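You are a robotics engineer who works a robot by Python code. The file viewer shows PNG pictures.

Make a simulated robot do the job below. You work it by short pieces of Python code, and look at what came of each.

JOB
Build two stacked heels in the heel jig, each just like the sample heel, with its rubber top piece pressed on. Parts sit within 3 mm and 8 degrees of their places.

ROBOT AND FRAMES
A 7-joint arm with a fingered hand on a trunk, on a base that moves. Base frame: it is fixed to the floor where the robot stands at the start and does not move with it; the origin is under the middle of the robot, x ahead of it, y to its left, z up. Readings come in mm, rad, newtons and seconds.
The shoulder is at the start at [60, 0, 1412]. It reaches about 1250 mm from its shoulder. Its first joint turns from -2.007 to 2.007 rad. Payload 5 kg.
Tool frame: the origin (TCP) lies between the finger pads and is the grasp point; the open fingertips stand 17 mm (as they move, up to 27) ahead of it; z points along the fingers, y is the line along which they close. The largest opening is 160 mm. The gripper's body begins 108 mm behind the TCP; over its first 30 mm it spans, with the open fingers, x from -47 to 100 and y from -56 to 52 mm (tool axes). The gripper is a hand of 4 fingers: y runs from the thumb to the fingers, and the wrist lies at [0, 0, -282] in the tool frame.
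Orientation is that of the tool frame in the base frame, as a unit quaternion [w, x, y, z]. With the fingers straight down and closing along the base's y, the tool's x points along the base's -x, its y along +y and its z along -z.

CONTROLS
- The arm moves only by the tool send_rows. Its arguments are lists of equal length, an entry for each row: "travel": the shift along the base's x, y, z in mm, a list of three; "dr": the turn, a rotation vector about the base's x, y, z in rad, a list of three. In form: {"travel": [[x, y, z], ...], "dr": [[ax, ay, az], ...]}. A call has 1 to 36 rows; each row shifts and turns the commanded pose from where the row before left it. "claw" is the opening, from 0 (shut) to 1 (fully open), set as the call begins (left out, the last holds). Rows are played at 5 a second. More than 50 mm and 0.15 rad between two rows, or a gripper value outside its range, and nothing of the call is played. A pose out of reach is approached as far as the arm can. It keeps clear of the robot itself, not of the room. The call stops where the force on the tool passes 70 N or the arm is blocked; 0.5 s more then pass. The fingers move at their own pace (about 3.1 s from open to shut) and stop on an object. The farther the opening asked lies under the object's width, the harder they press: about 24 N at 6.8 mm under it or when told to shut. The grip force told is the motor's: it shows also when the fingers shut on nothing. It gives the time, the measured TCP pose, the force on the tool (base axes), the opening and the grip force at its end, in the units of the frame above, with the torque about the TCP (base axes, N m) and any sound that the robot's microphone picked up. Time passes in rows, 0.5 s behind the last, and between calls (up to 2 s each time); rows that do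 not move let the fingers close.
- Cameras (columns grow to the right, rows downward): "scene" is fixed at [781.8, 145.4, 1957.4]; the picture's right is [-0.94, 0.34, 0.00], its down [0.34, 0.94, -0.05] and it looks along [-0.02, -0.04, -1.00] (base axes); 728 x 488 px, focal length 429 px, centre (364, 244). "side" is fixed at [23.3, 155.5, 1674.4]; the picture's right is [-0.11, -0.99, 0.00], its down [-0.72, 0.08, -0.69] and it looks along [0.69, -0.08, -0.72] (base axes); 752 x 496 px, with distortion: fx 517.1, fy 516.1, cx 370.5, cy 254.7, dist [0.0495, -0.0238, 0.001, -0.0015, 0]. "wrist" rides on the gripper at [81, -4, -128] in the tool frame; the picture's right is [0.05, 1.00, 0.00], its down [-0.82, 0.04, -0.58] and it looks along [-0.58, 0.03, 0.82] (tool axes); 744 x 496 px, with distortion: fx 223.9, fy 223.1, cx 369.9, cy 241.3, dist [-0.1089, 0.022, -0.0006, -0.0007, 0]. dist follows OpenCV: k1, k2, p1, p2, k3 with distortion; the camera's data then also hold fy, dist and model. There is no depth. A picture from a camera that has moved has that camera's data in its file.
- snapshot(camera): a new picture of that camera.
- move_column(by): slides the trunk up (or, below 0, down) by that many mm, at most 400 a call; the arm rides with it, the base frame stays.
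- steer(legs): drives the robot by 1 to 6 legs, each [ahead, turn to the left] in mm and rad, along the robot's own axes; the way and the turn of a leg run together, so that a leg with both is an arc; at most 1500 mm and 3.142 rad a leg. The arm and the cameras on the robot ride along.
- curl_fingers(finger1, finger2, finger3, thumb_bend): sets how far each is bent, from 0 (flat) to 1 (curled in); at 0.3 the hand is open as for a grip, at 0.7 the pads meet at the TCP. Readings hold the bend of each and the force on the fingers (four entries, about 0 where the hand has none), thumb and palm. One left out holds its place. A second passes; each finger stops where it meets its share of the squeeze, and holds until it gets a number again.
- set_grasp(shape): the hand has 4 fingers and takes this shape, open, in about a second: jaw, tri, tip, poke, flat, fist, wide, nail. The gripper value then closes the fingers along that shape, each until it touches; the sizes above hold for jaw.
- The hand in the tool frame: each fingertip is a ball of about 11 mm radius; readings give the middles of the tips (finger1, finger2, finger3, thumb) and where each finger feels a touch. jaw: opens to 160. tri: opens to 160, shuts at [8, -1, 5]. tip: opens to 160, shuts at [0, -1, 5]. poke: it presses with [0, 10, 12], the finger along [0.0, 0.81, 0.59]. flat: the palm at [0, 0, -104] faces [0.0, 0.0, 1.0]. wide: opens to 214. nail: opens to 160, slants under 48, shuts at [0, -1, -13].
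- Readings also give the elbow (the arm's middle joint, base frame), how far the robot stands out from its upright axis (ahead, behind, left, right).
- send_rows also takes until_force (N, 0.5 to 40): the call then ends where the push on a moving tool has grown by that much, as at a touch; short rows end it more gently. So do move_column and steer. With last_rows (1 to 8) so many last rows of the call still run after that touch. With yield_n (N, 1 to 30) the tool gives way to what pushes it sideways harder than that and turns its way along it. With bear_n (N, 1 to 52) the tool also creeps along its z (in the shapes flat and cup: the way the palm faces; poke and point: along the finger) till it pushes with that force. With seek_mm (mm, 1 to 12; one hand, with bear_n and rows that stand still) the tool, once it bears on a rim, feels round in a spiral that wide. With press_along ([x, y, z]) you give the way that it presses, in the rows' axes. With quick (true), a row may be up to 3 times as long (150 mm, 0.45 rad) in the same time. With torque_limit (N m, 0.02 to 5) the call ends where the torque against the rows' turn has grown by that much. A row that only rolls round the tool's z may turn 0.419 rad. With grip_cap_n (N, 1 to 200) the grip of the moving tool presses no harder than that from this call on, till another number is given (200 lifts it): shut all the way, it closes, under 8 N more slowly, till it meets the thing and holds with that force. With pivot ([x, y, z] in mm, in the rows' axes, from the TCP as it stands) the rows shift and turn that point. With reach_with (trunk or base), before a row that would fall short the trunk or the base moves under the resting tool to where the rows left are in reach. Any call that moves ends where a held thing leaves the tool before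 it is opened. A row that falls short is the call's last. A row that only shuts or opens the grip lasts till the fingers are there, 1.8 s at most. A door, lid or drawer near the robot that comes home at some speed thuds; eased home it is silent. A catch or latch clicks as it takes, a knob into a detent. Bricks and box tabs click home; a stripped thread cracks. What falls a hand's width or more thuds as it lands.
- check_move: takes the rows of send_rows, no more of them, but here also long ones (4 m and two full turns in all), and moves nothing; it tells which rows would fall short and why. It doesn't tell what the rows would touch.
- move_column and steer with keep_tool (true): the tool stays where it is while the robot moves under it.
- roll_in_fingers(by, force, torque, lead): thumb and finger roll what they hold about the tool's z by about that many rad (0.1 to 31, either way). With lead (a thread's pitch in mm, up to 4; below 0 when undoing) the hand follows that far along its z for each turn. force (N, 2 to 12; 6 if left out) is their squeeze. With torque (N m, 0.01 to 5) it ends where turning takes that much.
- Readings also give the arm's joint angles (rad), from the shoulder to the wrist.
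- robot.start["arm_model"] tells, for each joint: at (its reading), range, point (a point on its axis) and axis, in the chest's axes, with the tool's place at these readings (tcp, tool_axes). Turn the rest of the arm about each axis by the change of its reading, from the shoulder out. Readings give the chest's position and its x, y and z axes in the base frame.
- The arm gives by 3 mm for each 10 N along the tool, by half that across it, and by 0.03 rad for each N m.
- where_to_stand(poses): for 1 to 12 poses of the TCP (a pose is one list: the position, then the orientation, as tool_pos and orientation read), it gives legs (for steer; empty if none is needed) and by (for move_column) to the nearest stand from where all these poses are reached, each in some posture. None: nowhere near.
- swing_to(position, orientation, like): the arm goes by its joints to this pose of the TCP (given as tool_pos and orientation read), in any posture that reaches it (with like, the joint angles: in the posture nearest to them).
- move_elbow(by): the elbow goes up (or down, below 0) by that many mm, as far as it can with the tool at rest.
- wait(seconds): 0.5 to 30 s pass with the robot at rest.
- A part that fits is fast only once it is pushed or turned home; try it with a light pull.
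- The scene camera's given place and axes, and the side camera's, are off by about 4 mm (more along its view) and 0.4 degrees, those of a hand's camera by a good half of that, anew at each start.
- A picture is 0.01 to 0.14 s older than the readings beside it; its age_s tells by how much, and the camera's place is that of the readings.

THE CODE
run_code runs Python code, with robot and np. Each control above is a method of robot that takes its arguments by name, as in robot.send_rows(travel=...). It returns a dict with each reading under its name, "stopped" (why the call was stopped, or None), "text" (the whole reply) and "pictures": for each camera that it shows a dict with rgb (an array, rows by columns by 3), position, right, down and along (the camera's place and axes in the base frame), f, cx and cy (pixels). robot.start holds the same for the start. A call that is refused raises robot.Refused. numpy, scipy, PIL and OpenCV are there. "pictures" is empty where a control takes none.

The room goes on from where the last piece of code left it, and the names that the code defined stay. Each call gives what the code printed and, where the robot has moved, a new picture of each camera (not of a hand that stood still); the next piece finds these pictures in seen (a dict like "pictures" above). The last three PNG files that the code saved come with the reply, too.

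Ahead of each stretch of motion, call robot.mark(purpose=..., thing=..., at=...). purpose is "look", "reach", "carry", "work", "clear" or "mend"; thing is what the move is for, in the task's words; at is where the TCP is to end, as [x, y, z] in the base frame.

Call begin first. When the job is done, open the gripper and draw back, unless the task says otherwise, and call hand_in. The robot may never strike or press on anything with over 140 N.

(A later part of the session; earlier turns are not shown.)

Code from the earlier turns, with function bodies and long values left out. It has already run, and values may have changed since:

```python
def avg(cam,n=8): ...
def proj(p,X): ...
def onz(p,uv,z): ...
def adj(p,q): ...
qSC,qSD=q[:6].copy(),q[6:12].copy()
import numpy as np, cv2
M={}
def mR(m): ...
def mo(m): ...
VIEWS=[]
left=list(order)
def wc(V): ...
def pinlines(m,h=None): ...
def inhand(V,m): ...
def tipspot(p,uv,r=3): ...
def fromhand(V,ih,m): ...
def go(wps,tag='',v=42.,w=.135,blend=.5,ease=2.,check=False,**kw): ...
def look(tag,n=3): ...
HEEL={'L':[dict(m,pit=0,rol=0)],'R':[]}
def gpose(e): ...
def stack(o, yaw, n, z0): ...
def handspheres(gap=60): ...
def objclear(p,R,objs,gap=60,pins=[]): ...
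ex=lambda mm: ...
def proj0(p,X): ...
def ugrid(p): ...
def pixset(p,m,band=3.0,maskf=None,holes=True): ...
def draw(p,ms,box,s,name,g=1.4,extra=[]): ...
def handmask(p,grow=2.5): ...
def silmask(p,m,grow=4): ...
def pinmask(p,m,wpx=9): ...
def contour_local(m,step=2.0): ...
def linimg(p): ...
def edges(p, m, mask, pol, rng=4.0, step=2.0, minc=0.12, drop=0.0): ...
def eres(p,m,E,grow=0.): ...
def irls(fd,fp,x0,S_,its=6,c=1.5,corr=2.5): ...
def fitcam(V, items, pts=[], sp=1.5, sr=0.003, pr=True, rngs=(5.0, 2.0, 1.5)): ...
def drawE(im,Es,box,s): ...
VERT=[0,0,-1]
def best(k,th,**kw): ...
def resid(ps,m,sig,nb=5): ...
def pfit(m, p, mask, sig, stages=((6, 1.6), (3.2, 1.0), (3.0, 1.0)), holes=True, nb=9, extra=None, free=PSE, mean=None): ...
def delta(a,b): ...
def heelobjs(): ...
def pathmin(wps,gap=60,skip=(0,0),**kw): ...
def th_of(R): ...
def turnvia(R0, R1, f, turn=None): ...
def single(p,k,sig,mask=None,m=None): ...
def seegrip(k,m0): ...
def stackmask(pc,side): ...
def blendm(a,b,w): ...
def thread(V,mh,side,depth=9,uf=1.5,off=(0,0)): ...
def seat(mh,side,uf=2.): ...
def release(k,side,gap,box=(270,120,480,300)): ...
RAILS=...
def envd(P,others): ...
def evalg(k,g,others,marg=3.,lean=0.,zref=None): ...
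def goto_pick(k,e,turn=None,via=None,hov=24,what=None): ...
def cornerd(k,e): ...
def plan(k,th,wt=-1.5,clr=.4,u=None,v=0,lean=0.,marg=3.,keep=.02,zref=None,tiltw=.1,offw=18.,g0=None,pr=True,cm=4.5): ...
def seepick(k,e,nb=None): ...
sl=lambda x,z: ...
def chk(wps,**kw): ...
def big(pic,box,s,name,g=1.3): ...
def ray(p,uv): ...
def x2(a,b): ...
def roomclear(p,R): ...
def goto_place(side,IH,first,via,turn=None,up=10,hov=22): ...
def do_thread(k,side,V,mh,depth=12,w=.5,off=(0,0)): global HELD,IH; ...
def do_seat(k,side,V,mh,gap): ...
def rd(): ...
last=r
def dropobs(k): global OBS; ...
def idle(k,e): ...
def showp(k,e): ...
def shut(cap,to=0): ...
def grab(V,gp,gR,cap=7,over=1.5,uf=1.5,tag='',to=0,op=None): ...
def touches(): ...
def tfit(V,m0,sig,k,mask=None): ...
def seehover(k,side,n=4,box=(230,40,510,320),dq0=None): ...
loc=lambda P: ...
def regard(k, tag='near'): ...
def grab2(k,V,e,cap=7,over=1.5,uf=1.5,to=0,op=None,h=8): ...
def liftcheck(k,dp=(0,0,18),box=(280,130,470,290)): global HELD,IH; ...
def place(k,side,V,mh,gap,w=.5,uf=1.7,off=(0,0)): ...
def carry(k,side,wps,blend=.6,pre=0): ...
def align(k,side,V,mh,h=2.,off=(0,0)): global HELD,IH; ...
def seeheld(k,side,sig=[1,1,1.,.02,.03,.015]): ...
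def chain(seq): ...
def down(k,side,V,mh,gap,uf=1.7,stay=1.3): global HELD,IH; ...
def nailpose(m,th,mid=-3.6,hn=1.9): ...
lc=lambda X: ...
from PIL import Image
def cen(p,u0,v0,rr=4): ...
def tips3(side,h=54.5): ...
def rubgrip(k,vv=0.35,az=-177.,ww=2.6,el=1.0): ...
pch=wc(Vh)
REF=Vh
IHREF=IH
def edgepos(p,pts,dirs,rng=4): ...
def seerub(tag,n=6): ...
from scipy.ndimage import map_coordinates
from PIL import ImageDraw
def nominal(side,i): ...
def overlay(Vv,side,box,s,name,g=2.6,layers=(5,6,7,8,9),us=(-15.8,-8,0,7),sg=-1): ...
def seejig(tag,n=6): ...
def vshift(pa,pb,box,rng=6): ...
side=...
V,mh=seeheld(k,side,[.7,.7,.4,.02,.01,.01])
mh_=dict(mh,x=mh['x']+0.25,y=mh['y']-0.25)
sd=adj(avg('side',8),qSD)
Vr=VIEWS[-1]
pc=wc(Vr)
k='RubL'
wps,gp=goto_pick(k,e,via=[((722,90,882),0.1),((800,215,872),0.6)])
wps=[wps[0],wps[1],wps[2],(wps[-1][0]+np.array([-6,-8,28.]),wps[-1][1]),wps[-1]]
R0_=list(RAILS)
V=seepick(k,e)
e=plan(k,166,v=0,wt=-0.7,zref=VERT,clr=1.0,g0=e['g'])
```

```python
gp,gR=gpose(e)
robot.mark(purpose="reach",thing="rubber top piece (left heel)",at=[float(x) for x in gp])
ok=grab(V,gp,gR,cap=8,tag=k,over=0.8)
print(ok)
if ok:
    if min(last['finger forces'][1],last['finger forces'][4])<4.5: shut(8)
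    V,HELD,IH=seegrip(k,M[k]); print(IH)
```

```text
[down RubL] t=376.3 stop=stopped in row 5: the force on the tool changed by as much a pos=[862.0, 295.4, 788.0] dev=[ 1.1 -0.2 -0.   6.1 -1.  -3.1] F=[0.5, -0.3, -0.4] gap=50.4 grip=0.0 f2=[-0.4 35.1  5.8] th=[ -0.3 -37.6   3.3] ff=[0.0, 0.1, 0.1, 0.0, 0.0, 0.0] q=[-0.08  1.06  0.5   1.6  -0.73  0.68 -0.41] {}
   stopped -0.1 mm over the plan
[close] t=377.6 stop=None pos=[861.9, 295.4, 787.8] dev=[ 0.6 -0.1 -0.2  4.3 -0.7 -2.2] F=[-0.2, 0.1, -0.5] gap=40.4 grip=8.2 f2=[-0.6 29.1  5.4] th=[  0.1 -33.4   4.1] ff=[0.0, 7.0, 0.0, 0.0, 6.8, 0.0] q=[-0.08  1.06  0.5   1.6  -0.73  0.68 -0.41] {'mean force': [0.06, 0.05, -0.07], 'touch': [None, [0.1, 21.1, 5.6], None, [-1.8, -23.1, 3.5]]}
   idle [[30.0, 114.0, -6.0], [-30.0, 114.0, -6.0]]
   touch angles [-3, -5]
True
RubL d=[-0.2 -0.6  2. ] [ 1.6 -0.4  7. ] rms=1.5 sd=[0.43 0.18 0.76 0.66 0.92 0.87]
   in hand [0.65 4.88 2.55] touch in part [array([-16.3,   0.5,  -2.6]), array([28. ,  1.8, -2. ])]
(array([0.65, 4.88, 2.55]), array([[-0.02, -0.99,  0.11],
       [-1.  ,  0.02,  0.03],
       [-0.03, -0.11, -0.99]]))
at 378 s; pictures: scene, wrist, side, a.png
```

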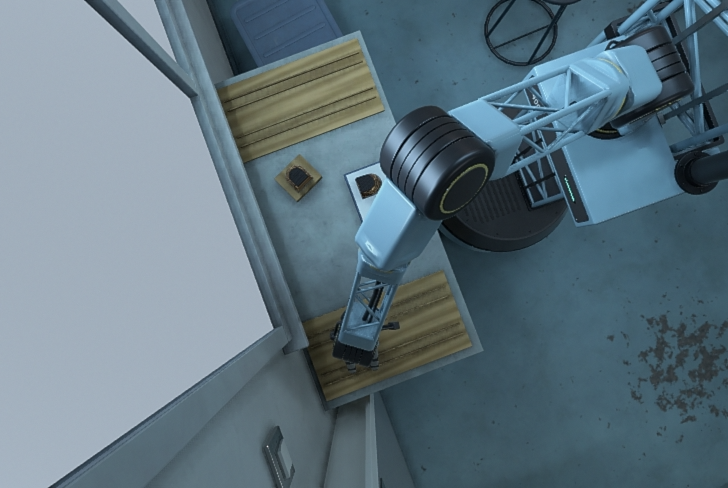

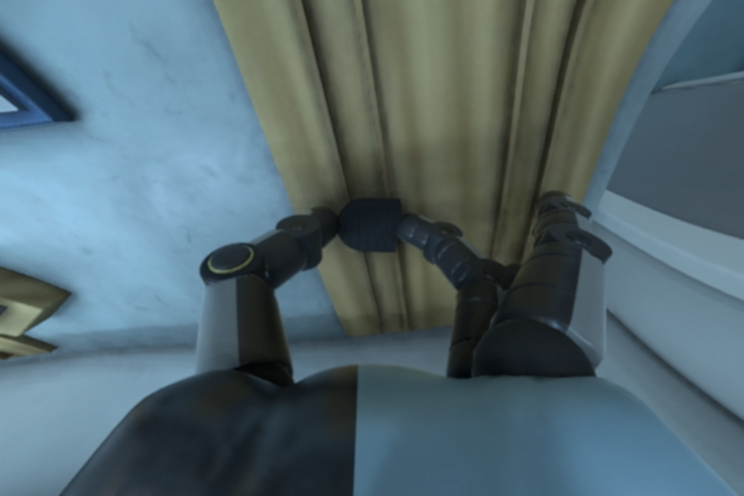

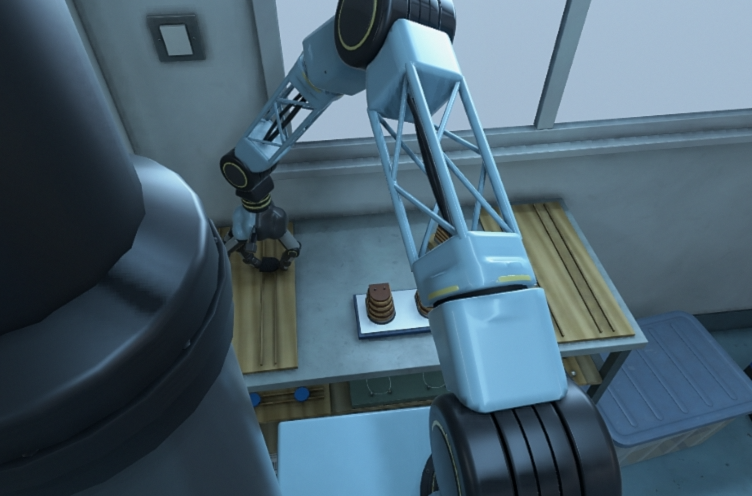

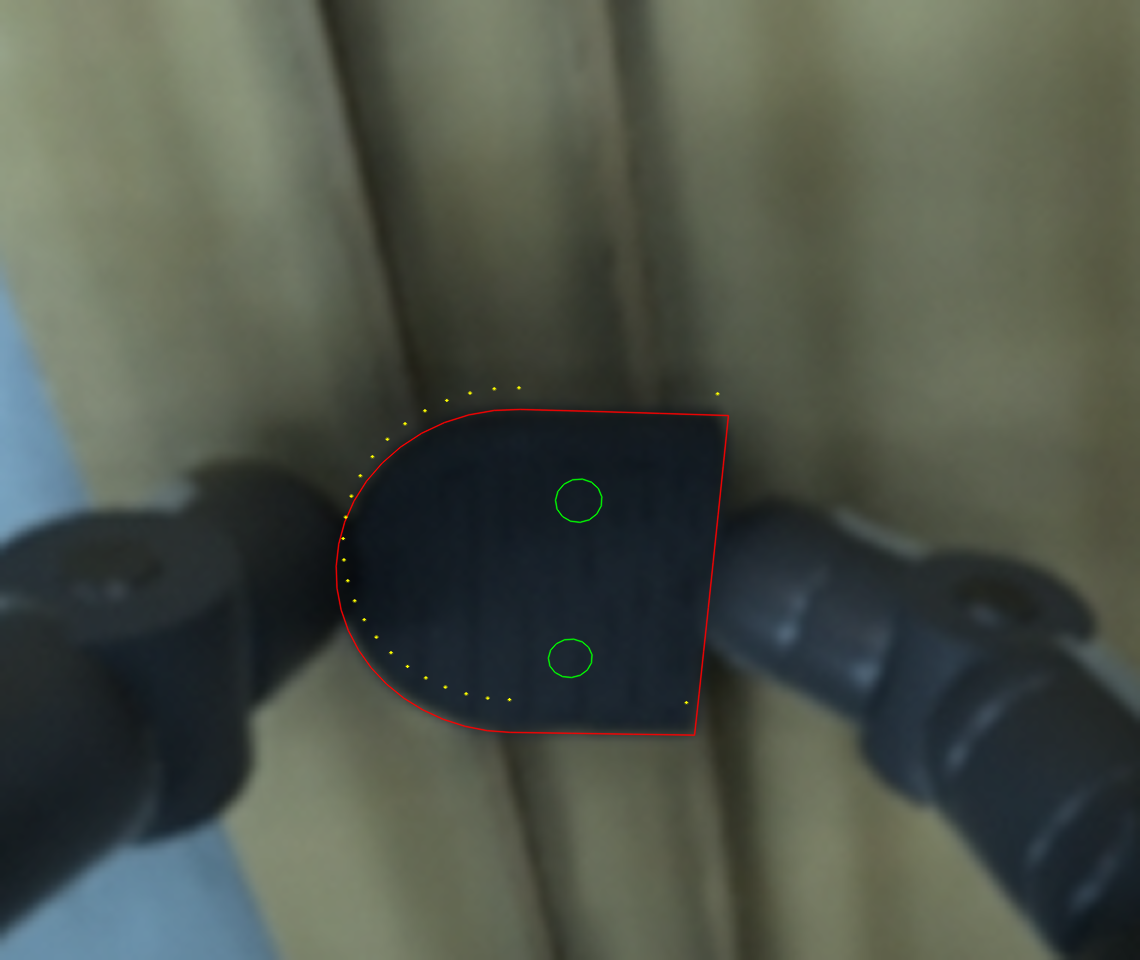

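```python
pc=wc(V)
m0=dict(M[k],pit=0.,rol=0.,z=783.9)
m0=dict(m0,x=m0['x']+0.5)
HELD=pfit(m0,pc,handmask(pc),(1.2,1.2,0.5,0.03,0.003,0.003),stages=((3.2,1.0),(3.0,1.0)),holes=False); IH=inhand(V,HELD); print(delta(HELD,M[k]),IH)
draw(pc,[HELD],(320,180,425,270),9,'b.png',2.4)
HELD0,IH0=HELD,IH
robot.mark(purpose="carry",thing="rubber top piece (left heel)",at=[711.,56.,846.])
out=liftcheck(k,dp=(-2,-2,22))
print(last.get('stopped'),last.get('touch')); print(IH)
```

```text
d=[ 0.3 -0.8  0.9] [0.8 1.2 0.6] rms=1.7 sd=[0.24 0.14 0.41 0.42 0.17 0.17] (array([0.13, 4.79, 3.65]), array([[-0., -1.,  0.],
       [-1.,  0.,  0.],
       [-0., -0., -1.]]))
[lift RubL] t=378.6 stop=None pos=[858.1, 293.8, 810.0] dev=[-1.2  0.4  0.   2.6 -1.  -1.4] F=[0.2, 0.5, -0.3] gap=40.7 grip=7.8 f2=[-0.6 29.1  5.4] th=[  0.1 -33.4   4.1] ff=[0.0, 7.0, 0.1, 0.0, 6.9, 0.0] q=[-0.07  1.02  0.52  1.62 -0.71  0.7  -0.42] {'touch': [None, [-0.5, 20.7, 6.4], None, [-1.7, -22.8, 3.8]]}
   touch n 1 [[-0.5, 20.7, 6.4], [-1.7, -22.8, 3.8]] h [-1.4 -1.2]
d=[ 0.3  0.3 -0.6] [-0.  -2.9  6.8] rms=1.8 sd=[0.25 0.13 0.42 0.47 0.82 0.87]
  in hand [-0.13  5.1   4.27]
None [None, [-0.5, 20.7, 6.4], None, [-1.7, -22.8, 3.8]]
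(array([-0.13,  5.1 ,  4.27]), array([[-0.  , -0.99,  0.12],
       [-1.  ,  0.01,  0.05],
       [-0.05, -0.12, -0.99]]))
at 379 s; pictures: scene, wrist, side, b.png, a.png
```

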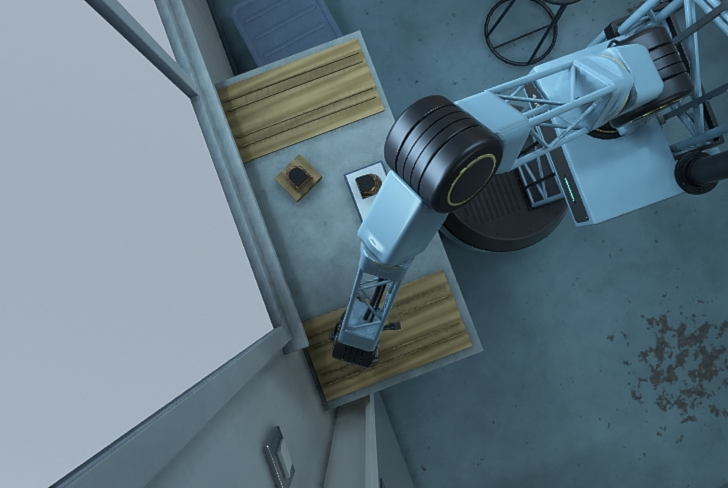

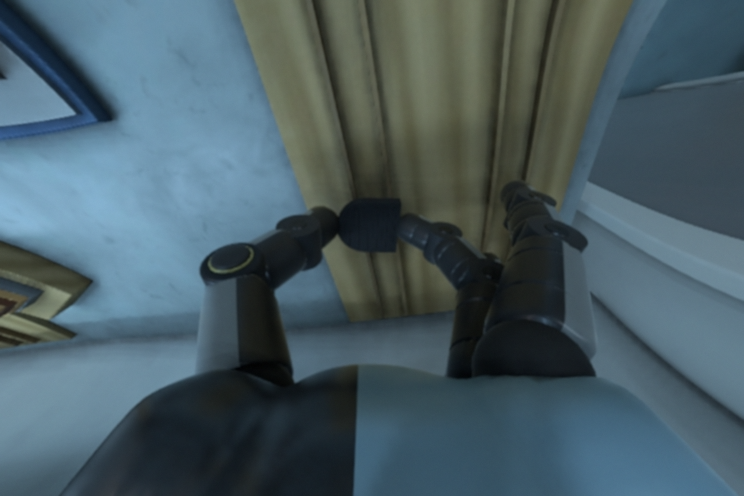

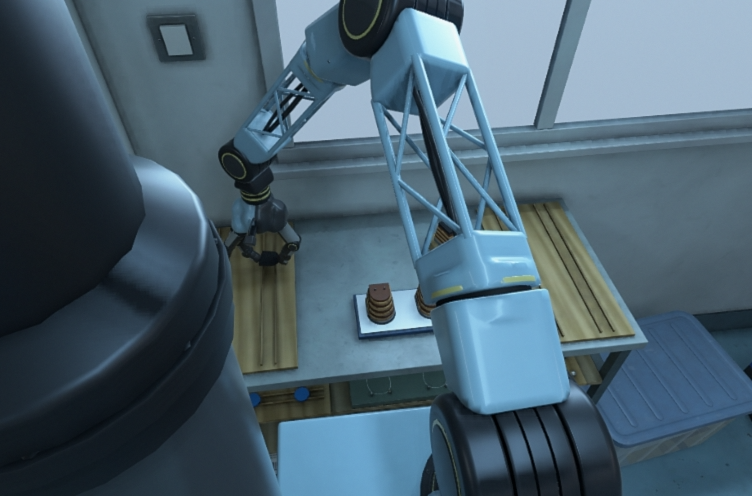

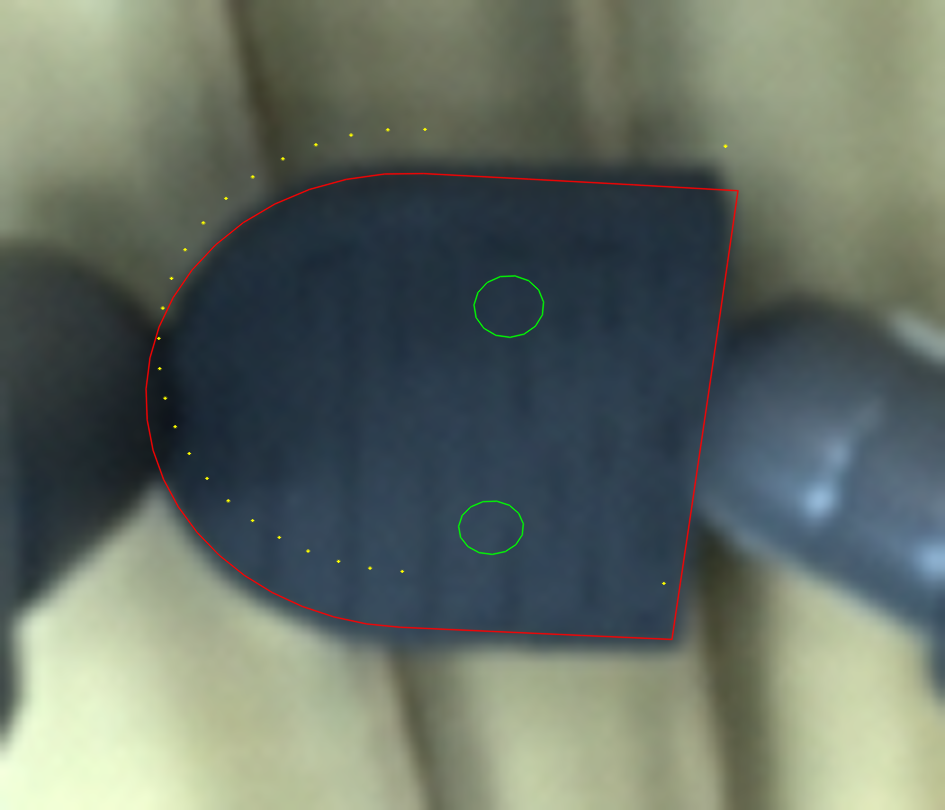

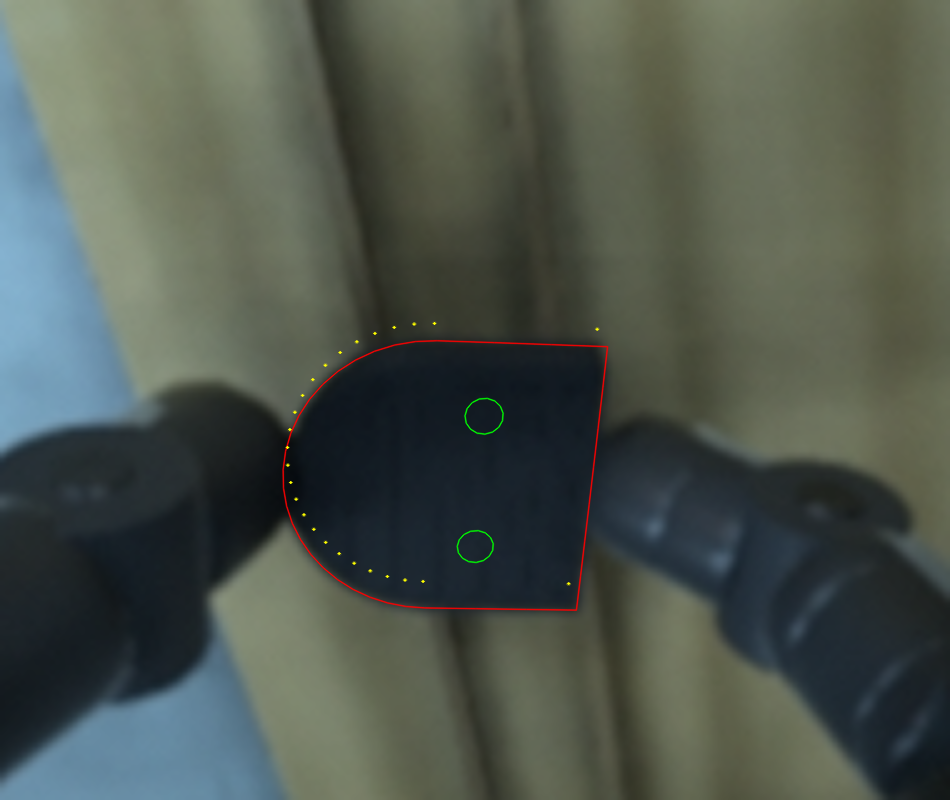

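```python
from scipy.optimize import least_squares
from scipy.spatial import ConvexHull
def outl(m,n=40):
    W,L,a=m['W'],m['L'],m['a']; c=L-a-W/2
    P=[(-a,v) for v in np.linspace(W/2,-W/2,14)[:-1]]+[(u,-W/2) for u in np.linspace(-a,c,9)[:-1]]
    P+=[(c+W/2*np.cos(t),W/2*np.sin(t)) for t in np.linspace(-np.pi/2,np.pi/2,n)[:-1]]+[(u,W/2) for u in np.linspace(c,-a,9)[:-1]]
    return np.array(P)
def silpts(p,m):
    O=outl(m); Rm=mR(m); o=mo(m); cam=Rm.T@(p['position']-o)
    nxt=np.roll(O,-1,0)-np.roll(O,1,0); N=np.c_[nxt[:,1],-nxt[:,0]]; N/=np.linalg.norm(N,axis=1)[:,None]
    corner=np.array([abs(abs(q[1])-m['W']/2)<2.6 and q[0]<-m['a']+2.6 for q in O])
    face=np.einsum('ij,ij->i',N,cam[:2]-O)
    w=np.where(face>0,-m['t'],0.)
    keep=~corner
    return np.c_[O,w][keep],N[keep]
def silfit(p,m,mask,sig,its=3,rng=4.,ret=False):
    im=linimg(p); im=im if im.ndim==2 else im.mean(2)
    keys=['x','y','z','yaw','pit','rol']; x0=np.array([m[q] for q in keys],float); x=x0.copy()
    for it in range(its):
        mm=dict(m,**dict(zip(keys,x))); Q,N=silpts(p,mm); X=mo(mm)+Q@mR(mm).T
        uv=proj(p,X); T=np.c_[-N[:,1],N[:,0],0*N[:,0]]@mR(mm).T
        tg=proj(p,X+T)-uv; tg/=np.linalg.norm(tg,axis=1)[:,None]; nn=np.c_[tg[:,1],-tg[:,0]]
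        cen=uv.mean(0); nn*=np.sign(np.einsum('ij,ij->i',nn,uv-cen))[:,None]
        t=np.linspace(-rng,rng,33); idx=[];E=[]
        for i in range(len(uv)):
            pp=uv[i]+t[:,None]*nn[i]
            if mask[np.round(pp[:,1]).astype(int),np.round(pp[:,0]).astype(int)].any(): continue
            pr=map_coordinates(im,[pp[:,1],pp[:,0]],order=1); g=np.gradient(pr); j=int(np.argmax(g[5:-5]))+5
            lo=pr[max(0,j-9):max(1,j-6)].mean(); hi=pr[min(32,j+7):min(33,j+10)].mean()
            if hi<1.5*lo: continue
            f=np.maximum.accumulate((pr-lo)/(hi-lo)); tt=np.interp(0.5,f,t); idx.append(i); E.append(uv[i]+tt*nn[i])
        idx=np.array(idx);E=np.array(E)
        def fr(xx):
            m2=dict(m,**dict(zip(keys,xx))); u2=proj(p,mo(m2)+Q[idx]@mR(m2).T)
            r=np.einsum('ij,ij->i',u2-E,nn[idx]); return np.r_[r/0.6/np.sqrt(1+(r/1.0)**2),(xx-x0)/np.array(sig)]
        x=least_squares(fr,x).x; rng=3.
    mm=dict(m,**dict(zip(keys,x))); r=fr(x)[:-6]*0.6; mm['rms']=float(np.sqrt((r**2).mean())); mm['n']=len(idx)
    return mm,E
def showsil(p,mm,E,box,s,name,g=2.4):
    draw(p,[mm],box,s,name,g); im=Image.open(name); D=ImageDraw.Draw(im)
    for q in E:
        c=(q-np.array(box[:2])+.5)*s; D.ellipse([c[0]-2,c[1]-2,c[0]+2,c[1]+2],fill=(0,255,255))
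    im.save(name)
Vg=VIEWS[-2]; print(Vg.get('tag'),VIEWS[-1].get('tag'))
dq_=VIEWS[-1]['dq'].copy(); Vh=look('RubL_ref',12); Vh['dq']=dq_
for nm,Vx in (('grip',Vg),('lifted',Vh)):
    p_=wc(Vx); ih0=(np.array([-2.2,4.8,4.2]),IH0[1]); ms=fromhand(Vx,ih0,HELD0)
    for sg in ((2,2,0.5,0.05,0.003,0.003),(2,2,3,0.05,0.003,0.003),(2,2,0.5,0.05,0.03,0.05)):
        mf,E=silfit(p_,ms,handmask(p_).astype(bool),sg); ih=inhand(Vx,mf)
        print(nm,sg[2],sg[5],'rms %.2f'%mf['rms'],mf['n'],np.round(ih[0],2),np.round(mo(mf),1),np.round(np.degrees([mf['yaw'],mf['pit'],mf['rol']]),1))
mf,E=silfit(p_,ms,handmask(p_).astype(bool),(2,2,0.5,0.05,0.003,0.003)); showsil(p_,mf,E,(320,180,425,270),9,'a.png')
big(p_,(320,180,425,270),9,'b.png',5.0)
# same method on the right piece's reference picture, whose placing is known to have been right
mr,Er=silfit(pch,fromhand(REF,IHREF,HELD0),handmask(pch).astype(bool),(2,2,0.5,0.05,0.003,0.003)); print('RubR',inhand(REF,mr)[0],IHREF[0],mr['rms'])
```

```text
RubL_grip RubL_up
grip 0.5 0.003 rms 0.27 49 [-2.27  5.11  4.03] [864.8 300.4 783.9] [-101.3   -0.     0.1]
grip 3 0.003 rms 0.27 49 [-2.08  5.17  3.71] [864.6 300.4 784.2] [-101.4   -0.     0.1]
grip 0.5 0.05 rms 0.24 49 [-2.2   5.23  4.  ] [864.7 300.5 783.9] [-101.9   -0.8    0.2]
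lifted 0.5 0.003 rms 0.22 50 [-2.17  5.11  3.87] [862.3 298.  806.2] [-101.2    0.     0.1]
lifted 3 0.003 rms 0.22 50 [-1.96  5.15  3.51] [862.1 298.1 806.6] [-101.1    0.     0.1]
lifted 0.5 0.05 rms 0.23 50 [-2.19  5.17  3.97] [862.4 298.1 806.1] [-101.4   -0.5    0.3]
RubR [1.85 4.63 5.27] [2.21 4.8  4.98] 0.24028943291192723
at 379 s; pictures: a.png, b.png
```

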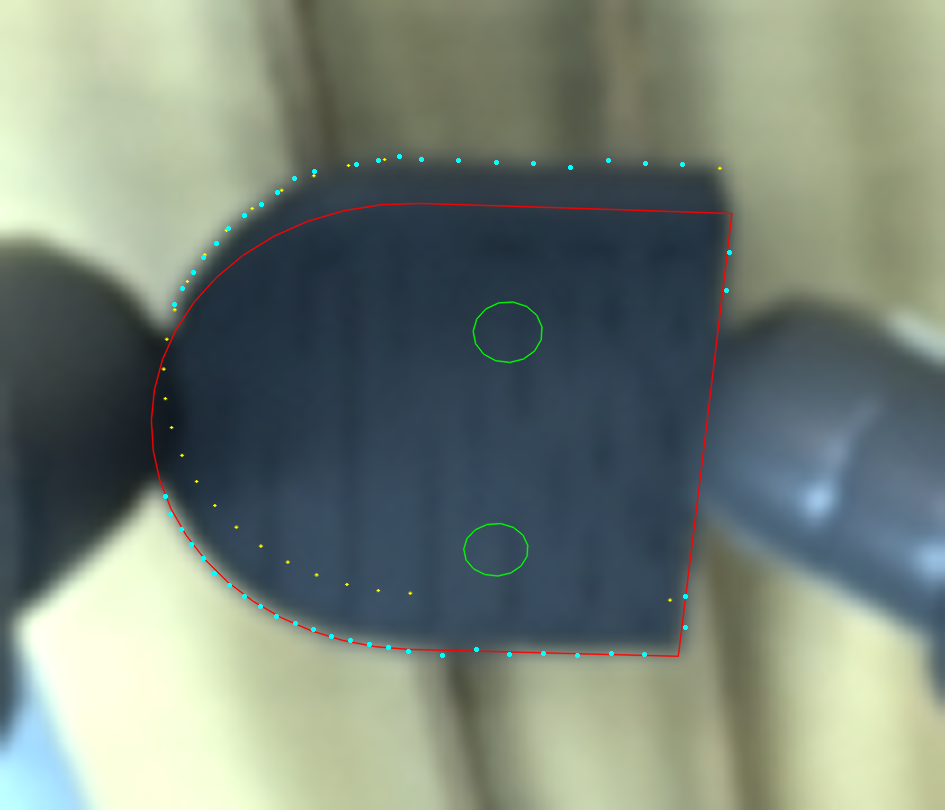

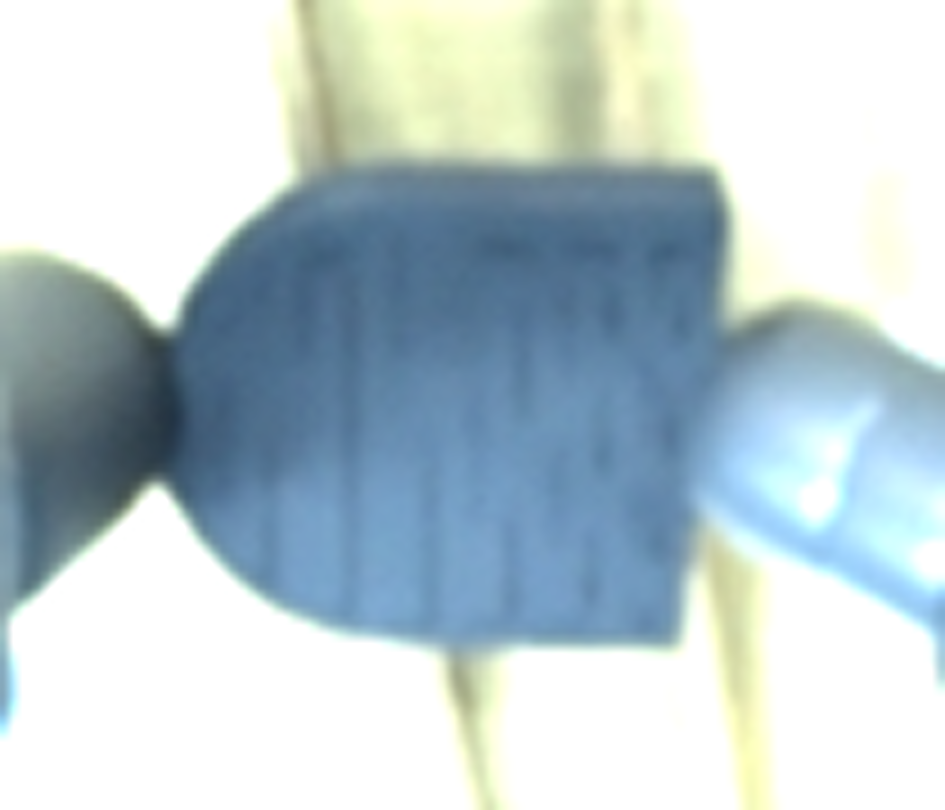

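```python
HELD=mf; IH=inhand(Vh,mf); IHREF=IH; HELDREF=HELD; PREF=p_; side='L'
wps,hp=goto_place(side,IH,first=[(-10,-10,16)],via=[((810,225,866),0.22),((740,110,882),0.8)],up=9.0)
print([ (np.round(w[0],1).tolist(), round(float(th_of(w[1])),1)) for w in wps])
chk(wps,blend=0.6)
c_=pathmin(wps,gap=45,blend=0.6); print(c_)
```

```text
hover [711.1  57.4 856. ] 89.6 [ 0.  0. -1.]
[([848.9, 283.1, 826.1], 167.4), ([810.0, 225.0, 866.0], 150.3), ([740.0, 110.0, 882.0], 105.2), ([711.1, 57.4, 878.0], 89.6), ([711.1, 57.4, 856.0], 89.6)]
14 every row is in reach
fingertips at the last pose, as now bent (base frame): [[806.0, 87.0, 853.0], [739.0, 57.0, 851.0], [807.0, 27.0, 853.0], [677.0, 58.0, 853.0]]
rows 14 sample 130.0 heels [172. 168. 153. 130.  35.  32.  19.  12.] 35.0 room 52.0
[[316.76 171.92  52.41]
 [313.4  167.54  56.  ]
 [303.34 152.56  68.34]
 [290.8  130.27  81.41]
 [282.91 113.57  77.41]
 [278.76  97.74  77.62]
 [275.74  82.75  78.7 ]
 [271.72  70.48  80.42]
 [266.31  59.03  84.22]
 [249.02  49.43  90.38]
 [219.1   42.19  99.37]
 [182.28  35.46 113.12]
 [147.09  31.6  129.84]
 [132.45  18.55 140.05]
 [130.2   11.53 143.55]]
at 379 s; pictures: scene, wrist, side
```

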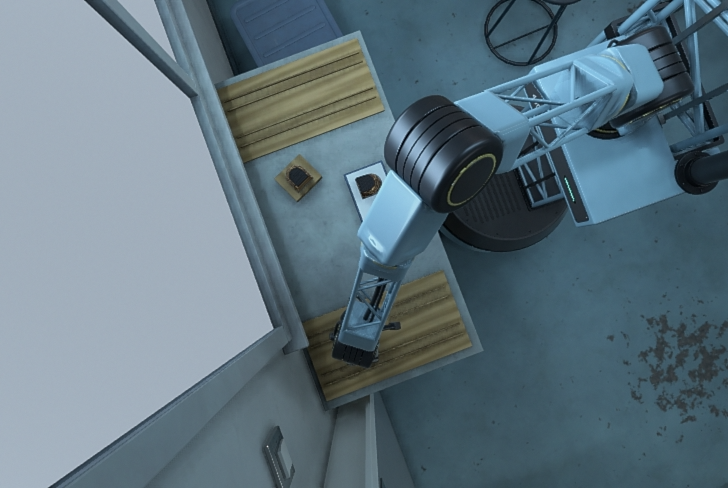

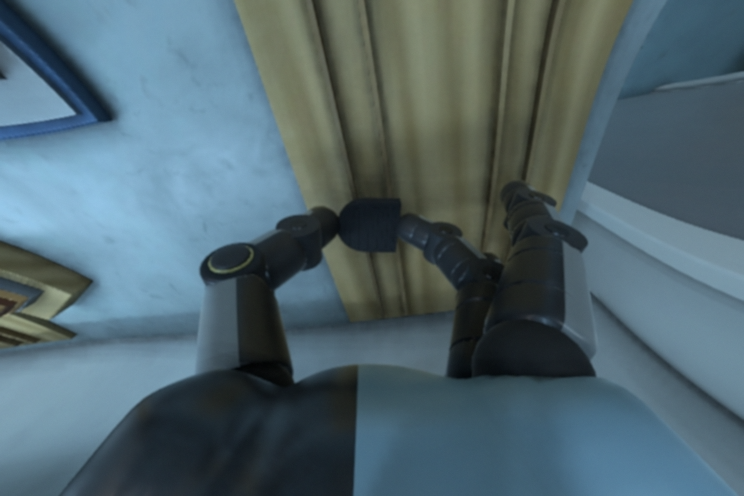

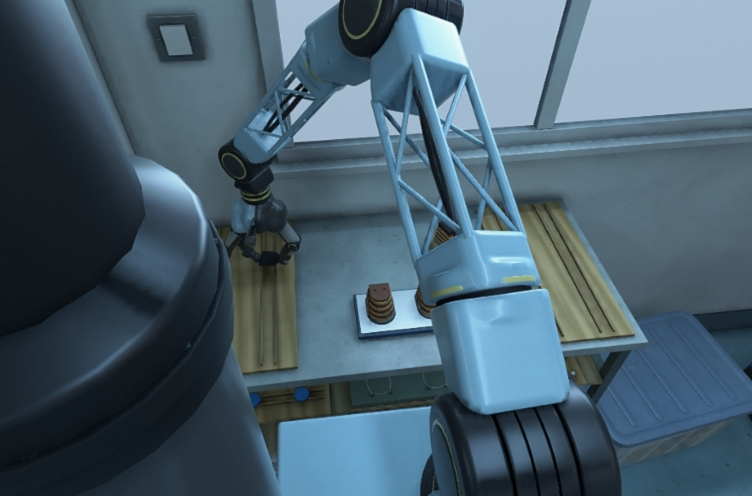

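```python
robot.mark(purpose="carry",thing="rubber top piece (left heel)",at=[float(x) for x in wps[-1][0]])
r=carry(k,side,wps)
def rubcheck(V):
    pc=wc(V); mh=fromhand(V,IH,HELD)
    mf,E=silfit(pc,mh,handmask(pc).astype(bool),(1,1,0.05,0.02,0.003,0.003))
    print('by hand',np.round(mo(mh),2),np.round(np.degrees([mh['yaw'],mh['pit'],mh['rol']]),1),' silhouette',np.round(mo(mf),2),round(np.degrees(mf['yaw']),1),mf['n'],round(mf['rms'],2))
    return mh,mf,E
if not last.get('stopped'):
    V,mh_=seehover(k,side)
    IH,HELD=IHREF,HELDREF
    mh,mf,E=rubcheck(V); print(mo(HEEL['L'][0]))
    showsil(wc(V),mh,E,(310,150,430,270),8,'b.png',2.6)
    sd=adj(avg('side',8),qSD); draw(sd,[nominal('L',8),mh],(355,265,410,325),14,'c.png',1.8)
```

```text
[carry RubL] t=381.6 stop=None pos=[708.5, 55.5, 858.0] dev=[-2.6 -1.9  2.  -4.2  6.4  6.9] F=[0.5, 0.0, 0.1] gap=40.7 grip=8.4 f2=[-0.6 29.1  5.4] th=[  0.1 -33.4   4.1] ff=[0.1, 7.0, 0.1, 0.0, 6.9, 0.1] q=[ 0.04  0.65  0.18  2.2  -0.36  0.32  0.44] {'touch': [None, [-0.3, 20.8, 5.3], None, [-1.7, -23.1, 4.1]]}
dq [ 1.1   0.95 -0.55  1.11 -1.29 -0.32  0.06] +- [0.6  0.58 0.74 2.18 2.68 0.75] rms 0.83 [188]
   touch n 2 [[-0.4, 20.8, 5.8], [-1.7, -23.0, 4.0]] h [-2.8 -1.7]
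held d=[-0.2  1.4  1.1] [ 0.8 -0.9  1.4] rms=9.6 sd=[0.06 0.16 0.26 0.14 0.39 0.47]
held x=715.0 y=56.0 z=854.6 W=40.8 L=43.0 a=15.8 t=8.0 yaw=-177.9 pit=-1.2 rol=1.6 e=1.00 rms=9.6 [0.4 0.5]
by hand [715.22  54.66 853.46] [-178.7   -0.3    0.2]  silhouette [715.2   54.66 853.46] -178.3 24 0.48
[716.2   55.19 783.15]
at 382 s; pictures: scene, wrist, side, a.png, b.png, c.png
```

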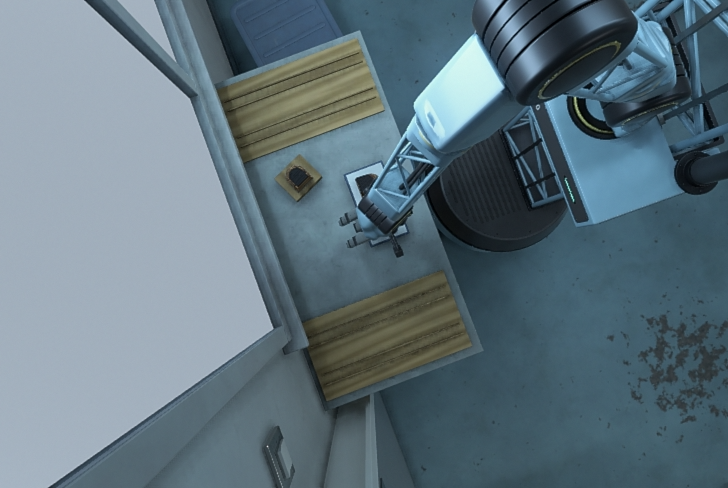

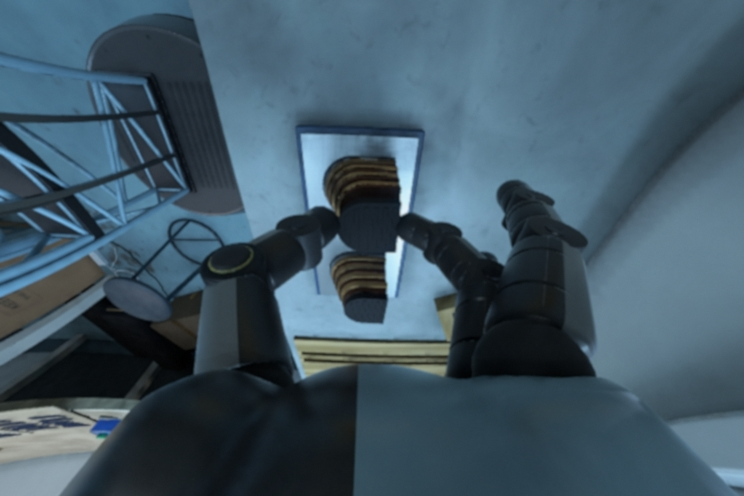

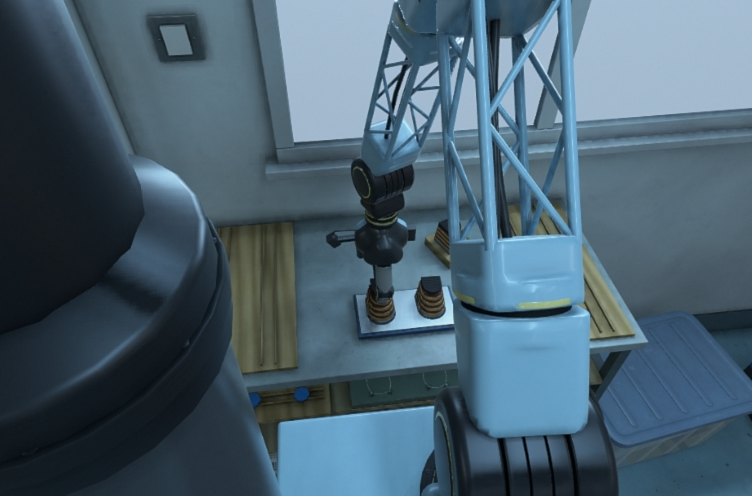

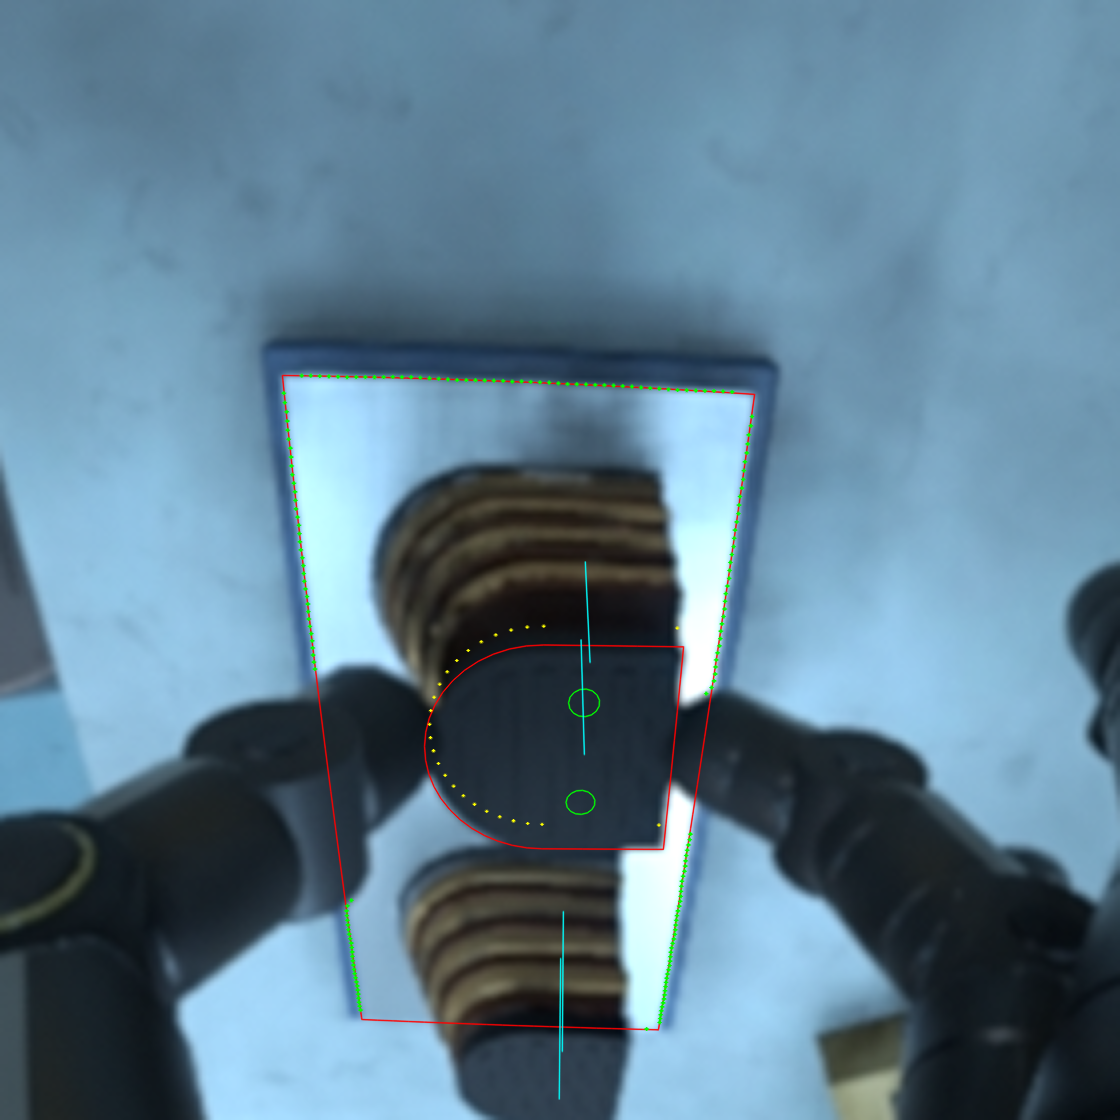

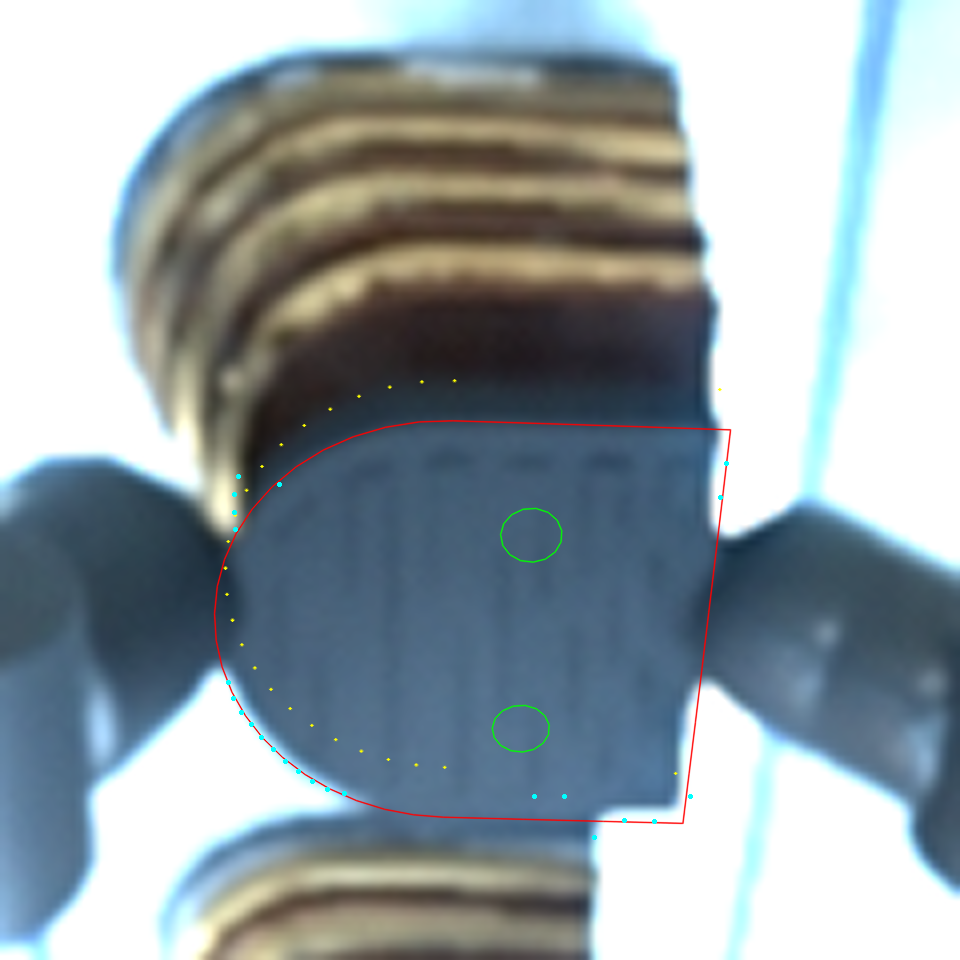

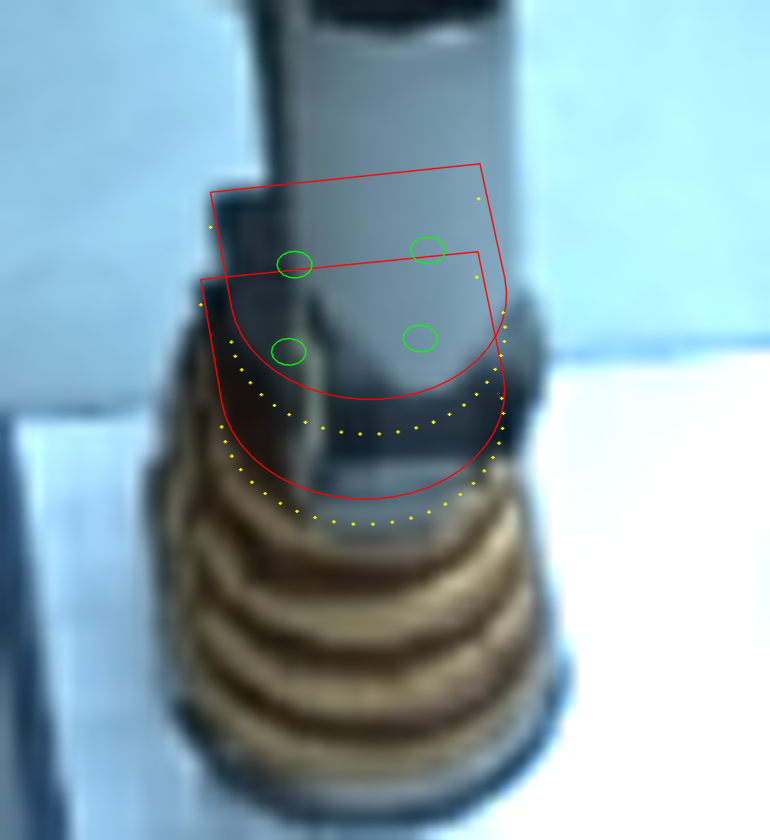

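```python
robot.mark(purpose="carry",thing="rubber top piece (left heel)",at=[709.5,56.0,845.0])
r=align(k,side,V,mh,h=2.0,off=(-0.15,-0.4))
V,mh_=seeheld(k,side,[.3,.3,.2,.005,.005,.005])
IH,HELD=IHREF,HELDREF
mh,mf,E=rubcheck(V)
overlay(V,'L',(310,150,430,270),8,'b.png',g=2.6,layers=(1,2,3,4,5,6,7,8),us=(-15.8,0,8))
sd=adj(avg('side',8),qSD); draw(sd,[nominal('L',8),mh],(355,265,410,325),14,'c.png',1.8)
```

```text
corr [ 0.8  0.1 -5.8] [ 0.2 -0.3 -0.3]
[align] t=382.3 stop=None pos=[711.7, 57.6, 850.6] dev=[ 2.   1.7 -1.5  2.5 -6.2 -4.8] F=[0.0, 0.1, 0.2] gap=40.7 grip=7.8 f2=[-0.6 29.1  5.4] th=[  0.1 -33.4   4.1] ff=[0.0, 6.9, 0.0, 0.0, 6.9, 0.0] q=[ 0.04  0.66  0.17  2.2  -0.36  0.3   0.46] {'touch': [None, [0.0, 21.1, 6.7], None, [-1.3, -22.3, 4.5]]}
dq [ 0.71  0.16  0.23  0.42 -1.04 -0.38  0.07] +- [0.59 0.56 0.71 2.12 2.69 0.72] rms 0.52 [184]
d=[-0.1  0.3  0.3] [ 0.6 -0.3  0.3] rms=8.7 sd=[0.04 0.12 0.15 0.1  0.2  0.22]
held x=716.5 y=55.1 z=848.0 W=40.8 L=43.0 a=15.8 t=8.0 yaw=-178.5 pit=-0.1 rol=0.3 e=1.00 rms=8.7 [0.4 0.5]
by hand [716.54  54.75 847.72] [-179.1    0.1   -0. ]  silhouette [716.5   54.82 847.72] -178.7 29 0.22
at 382 s; pictures: scene, wrist, side, a.png, b.png, c.png
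```

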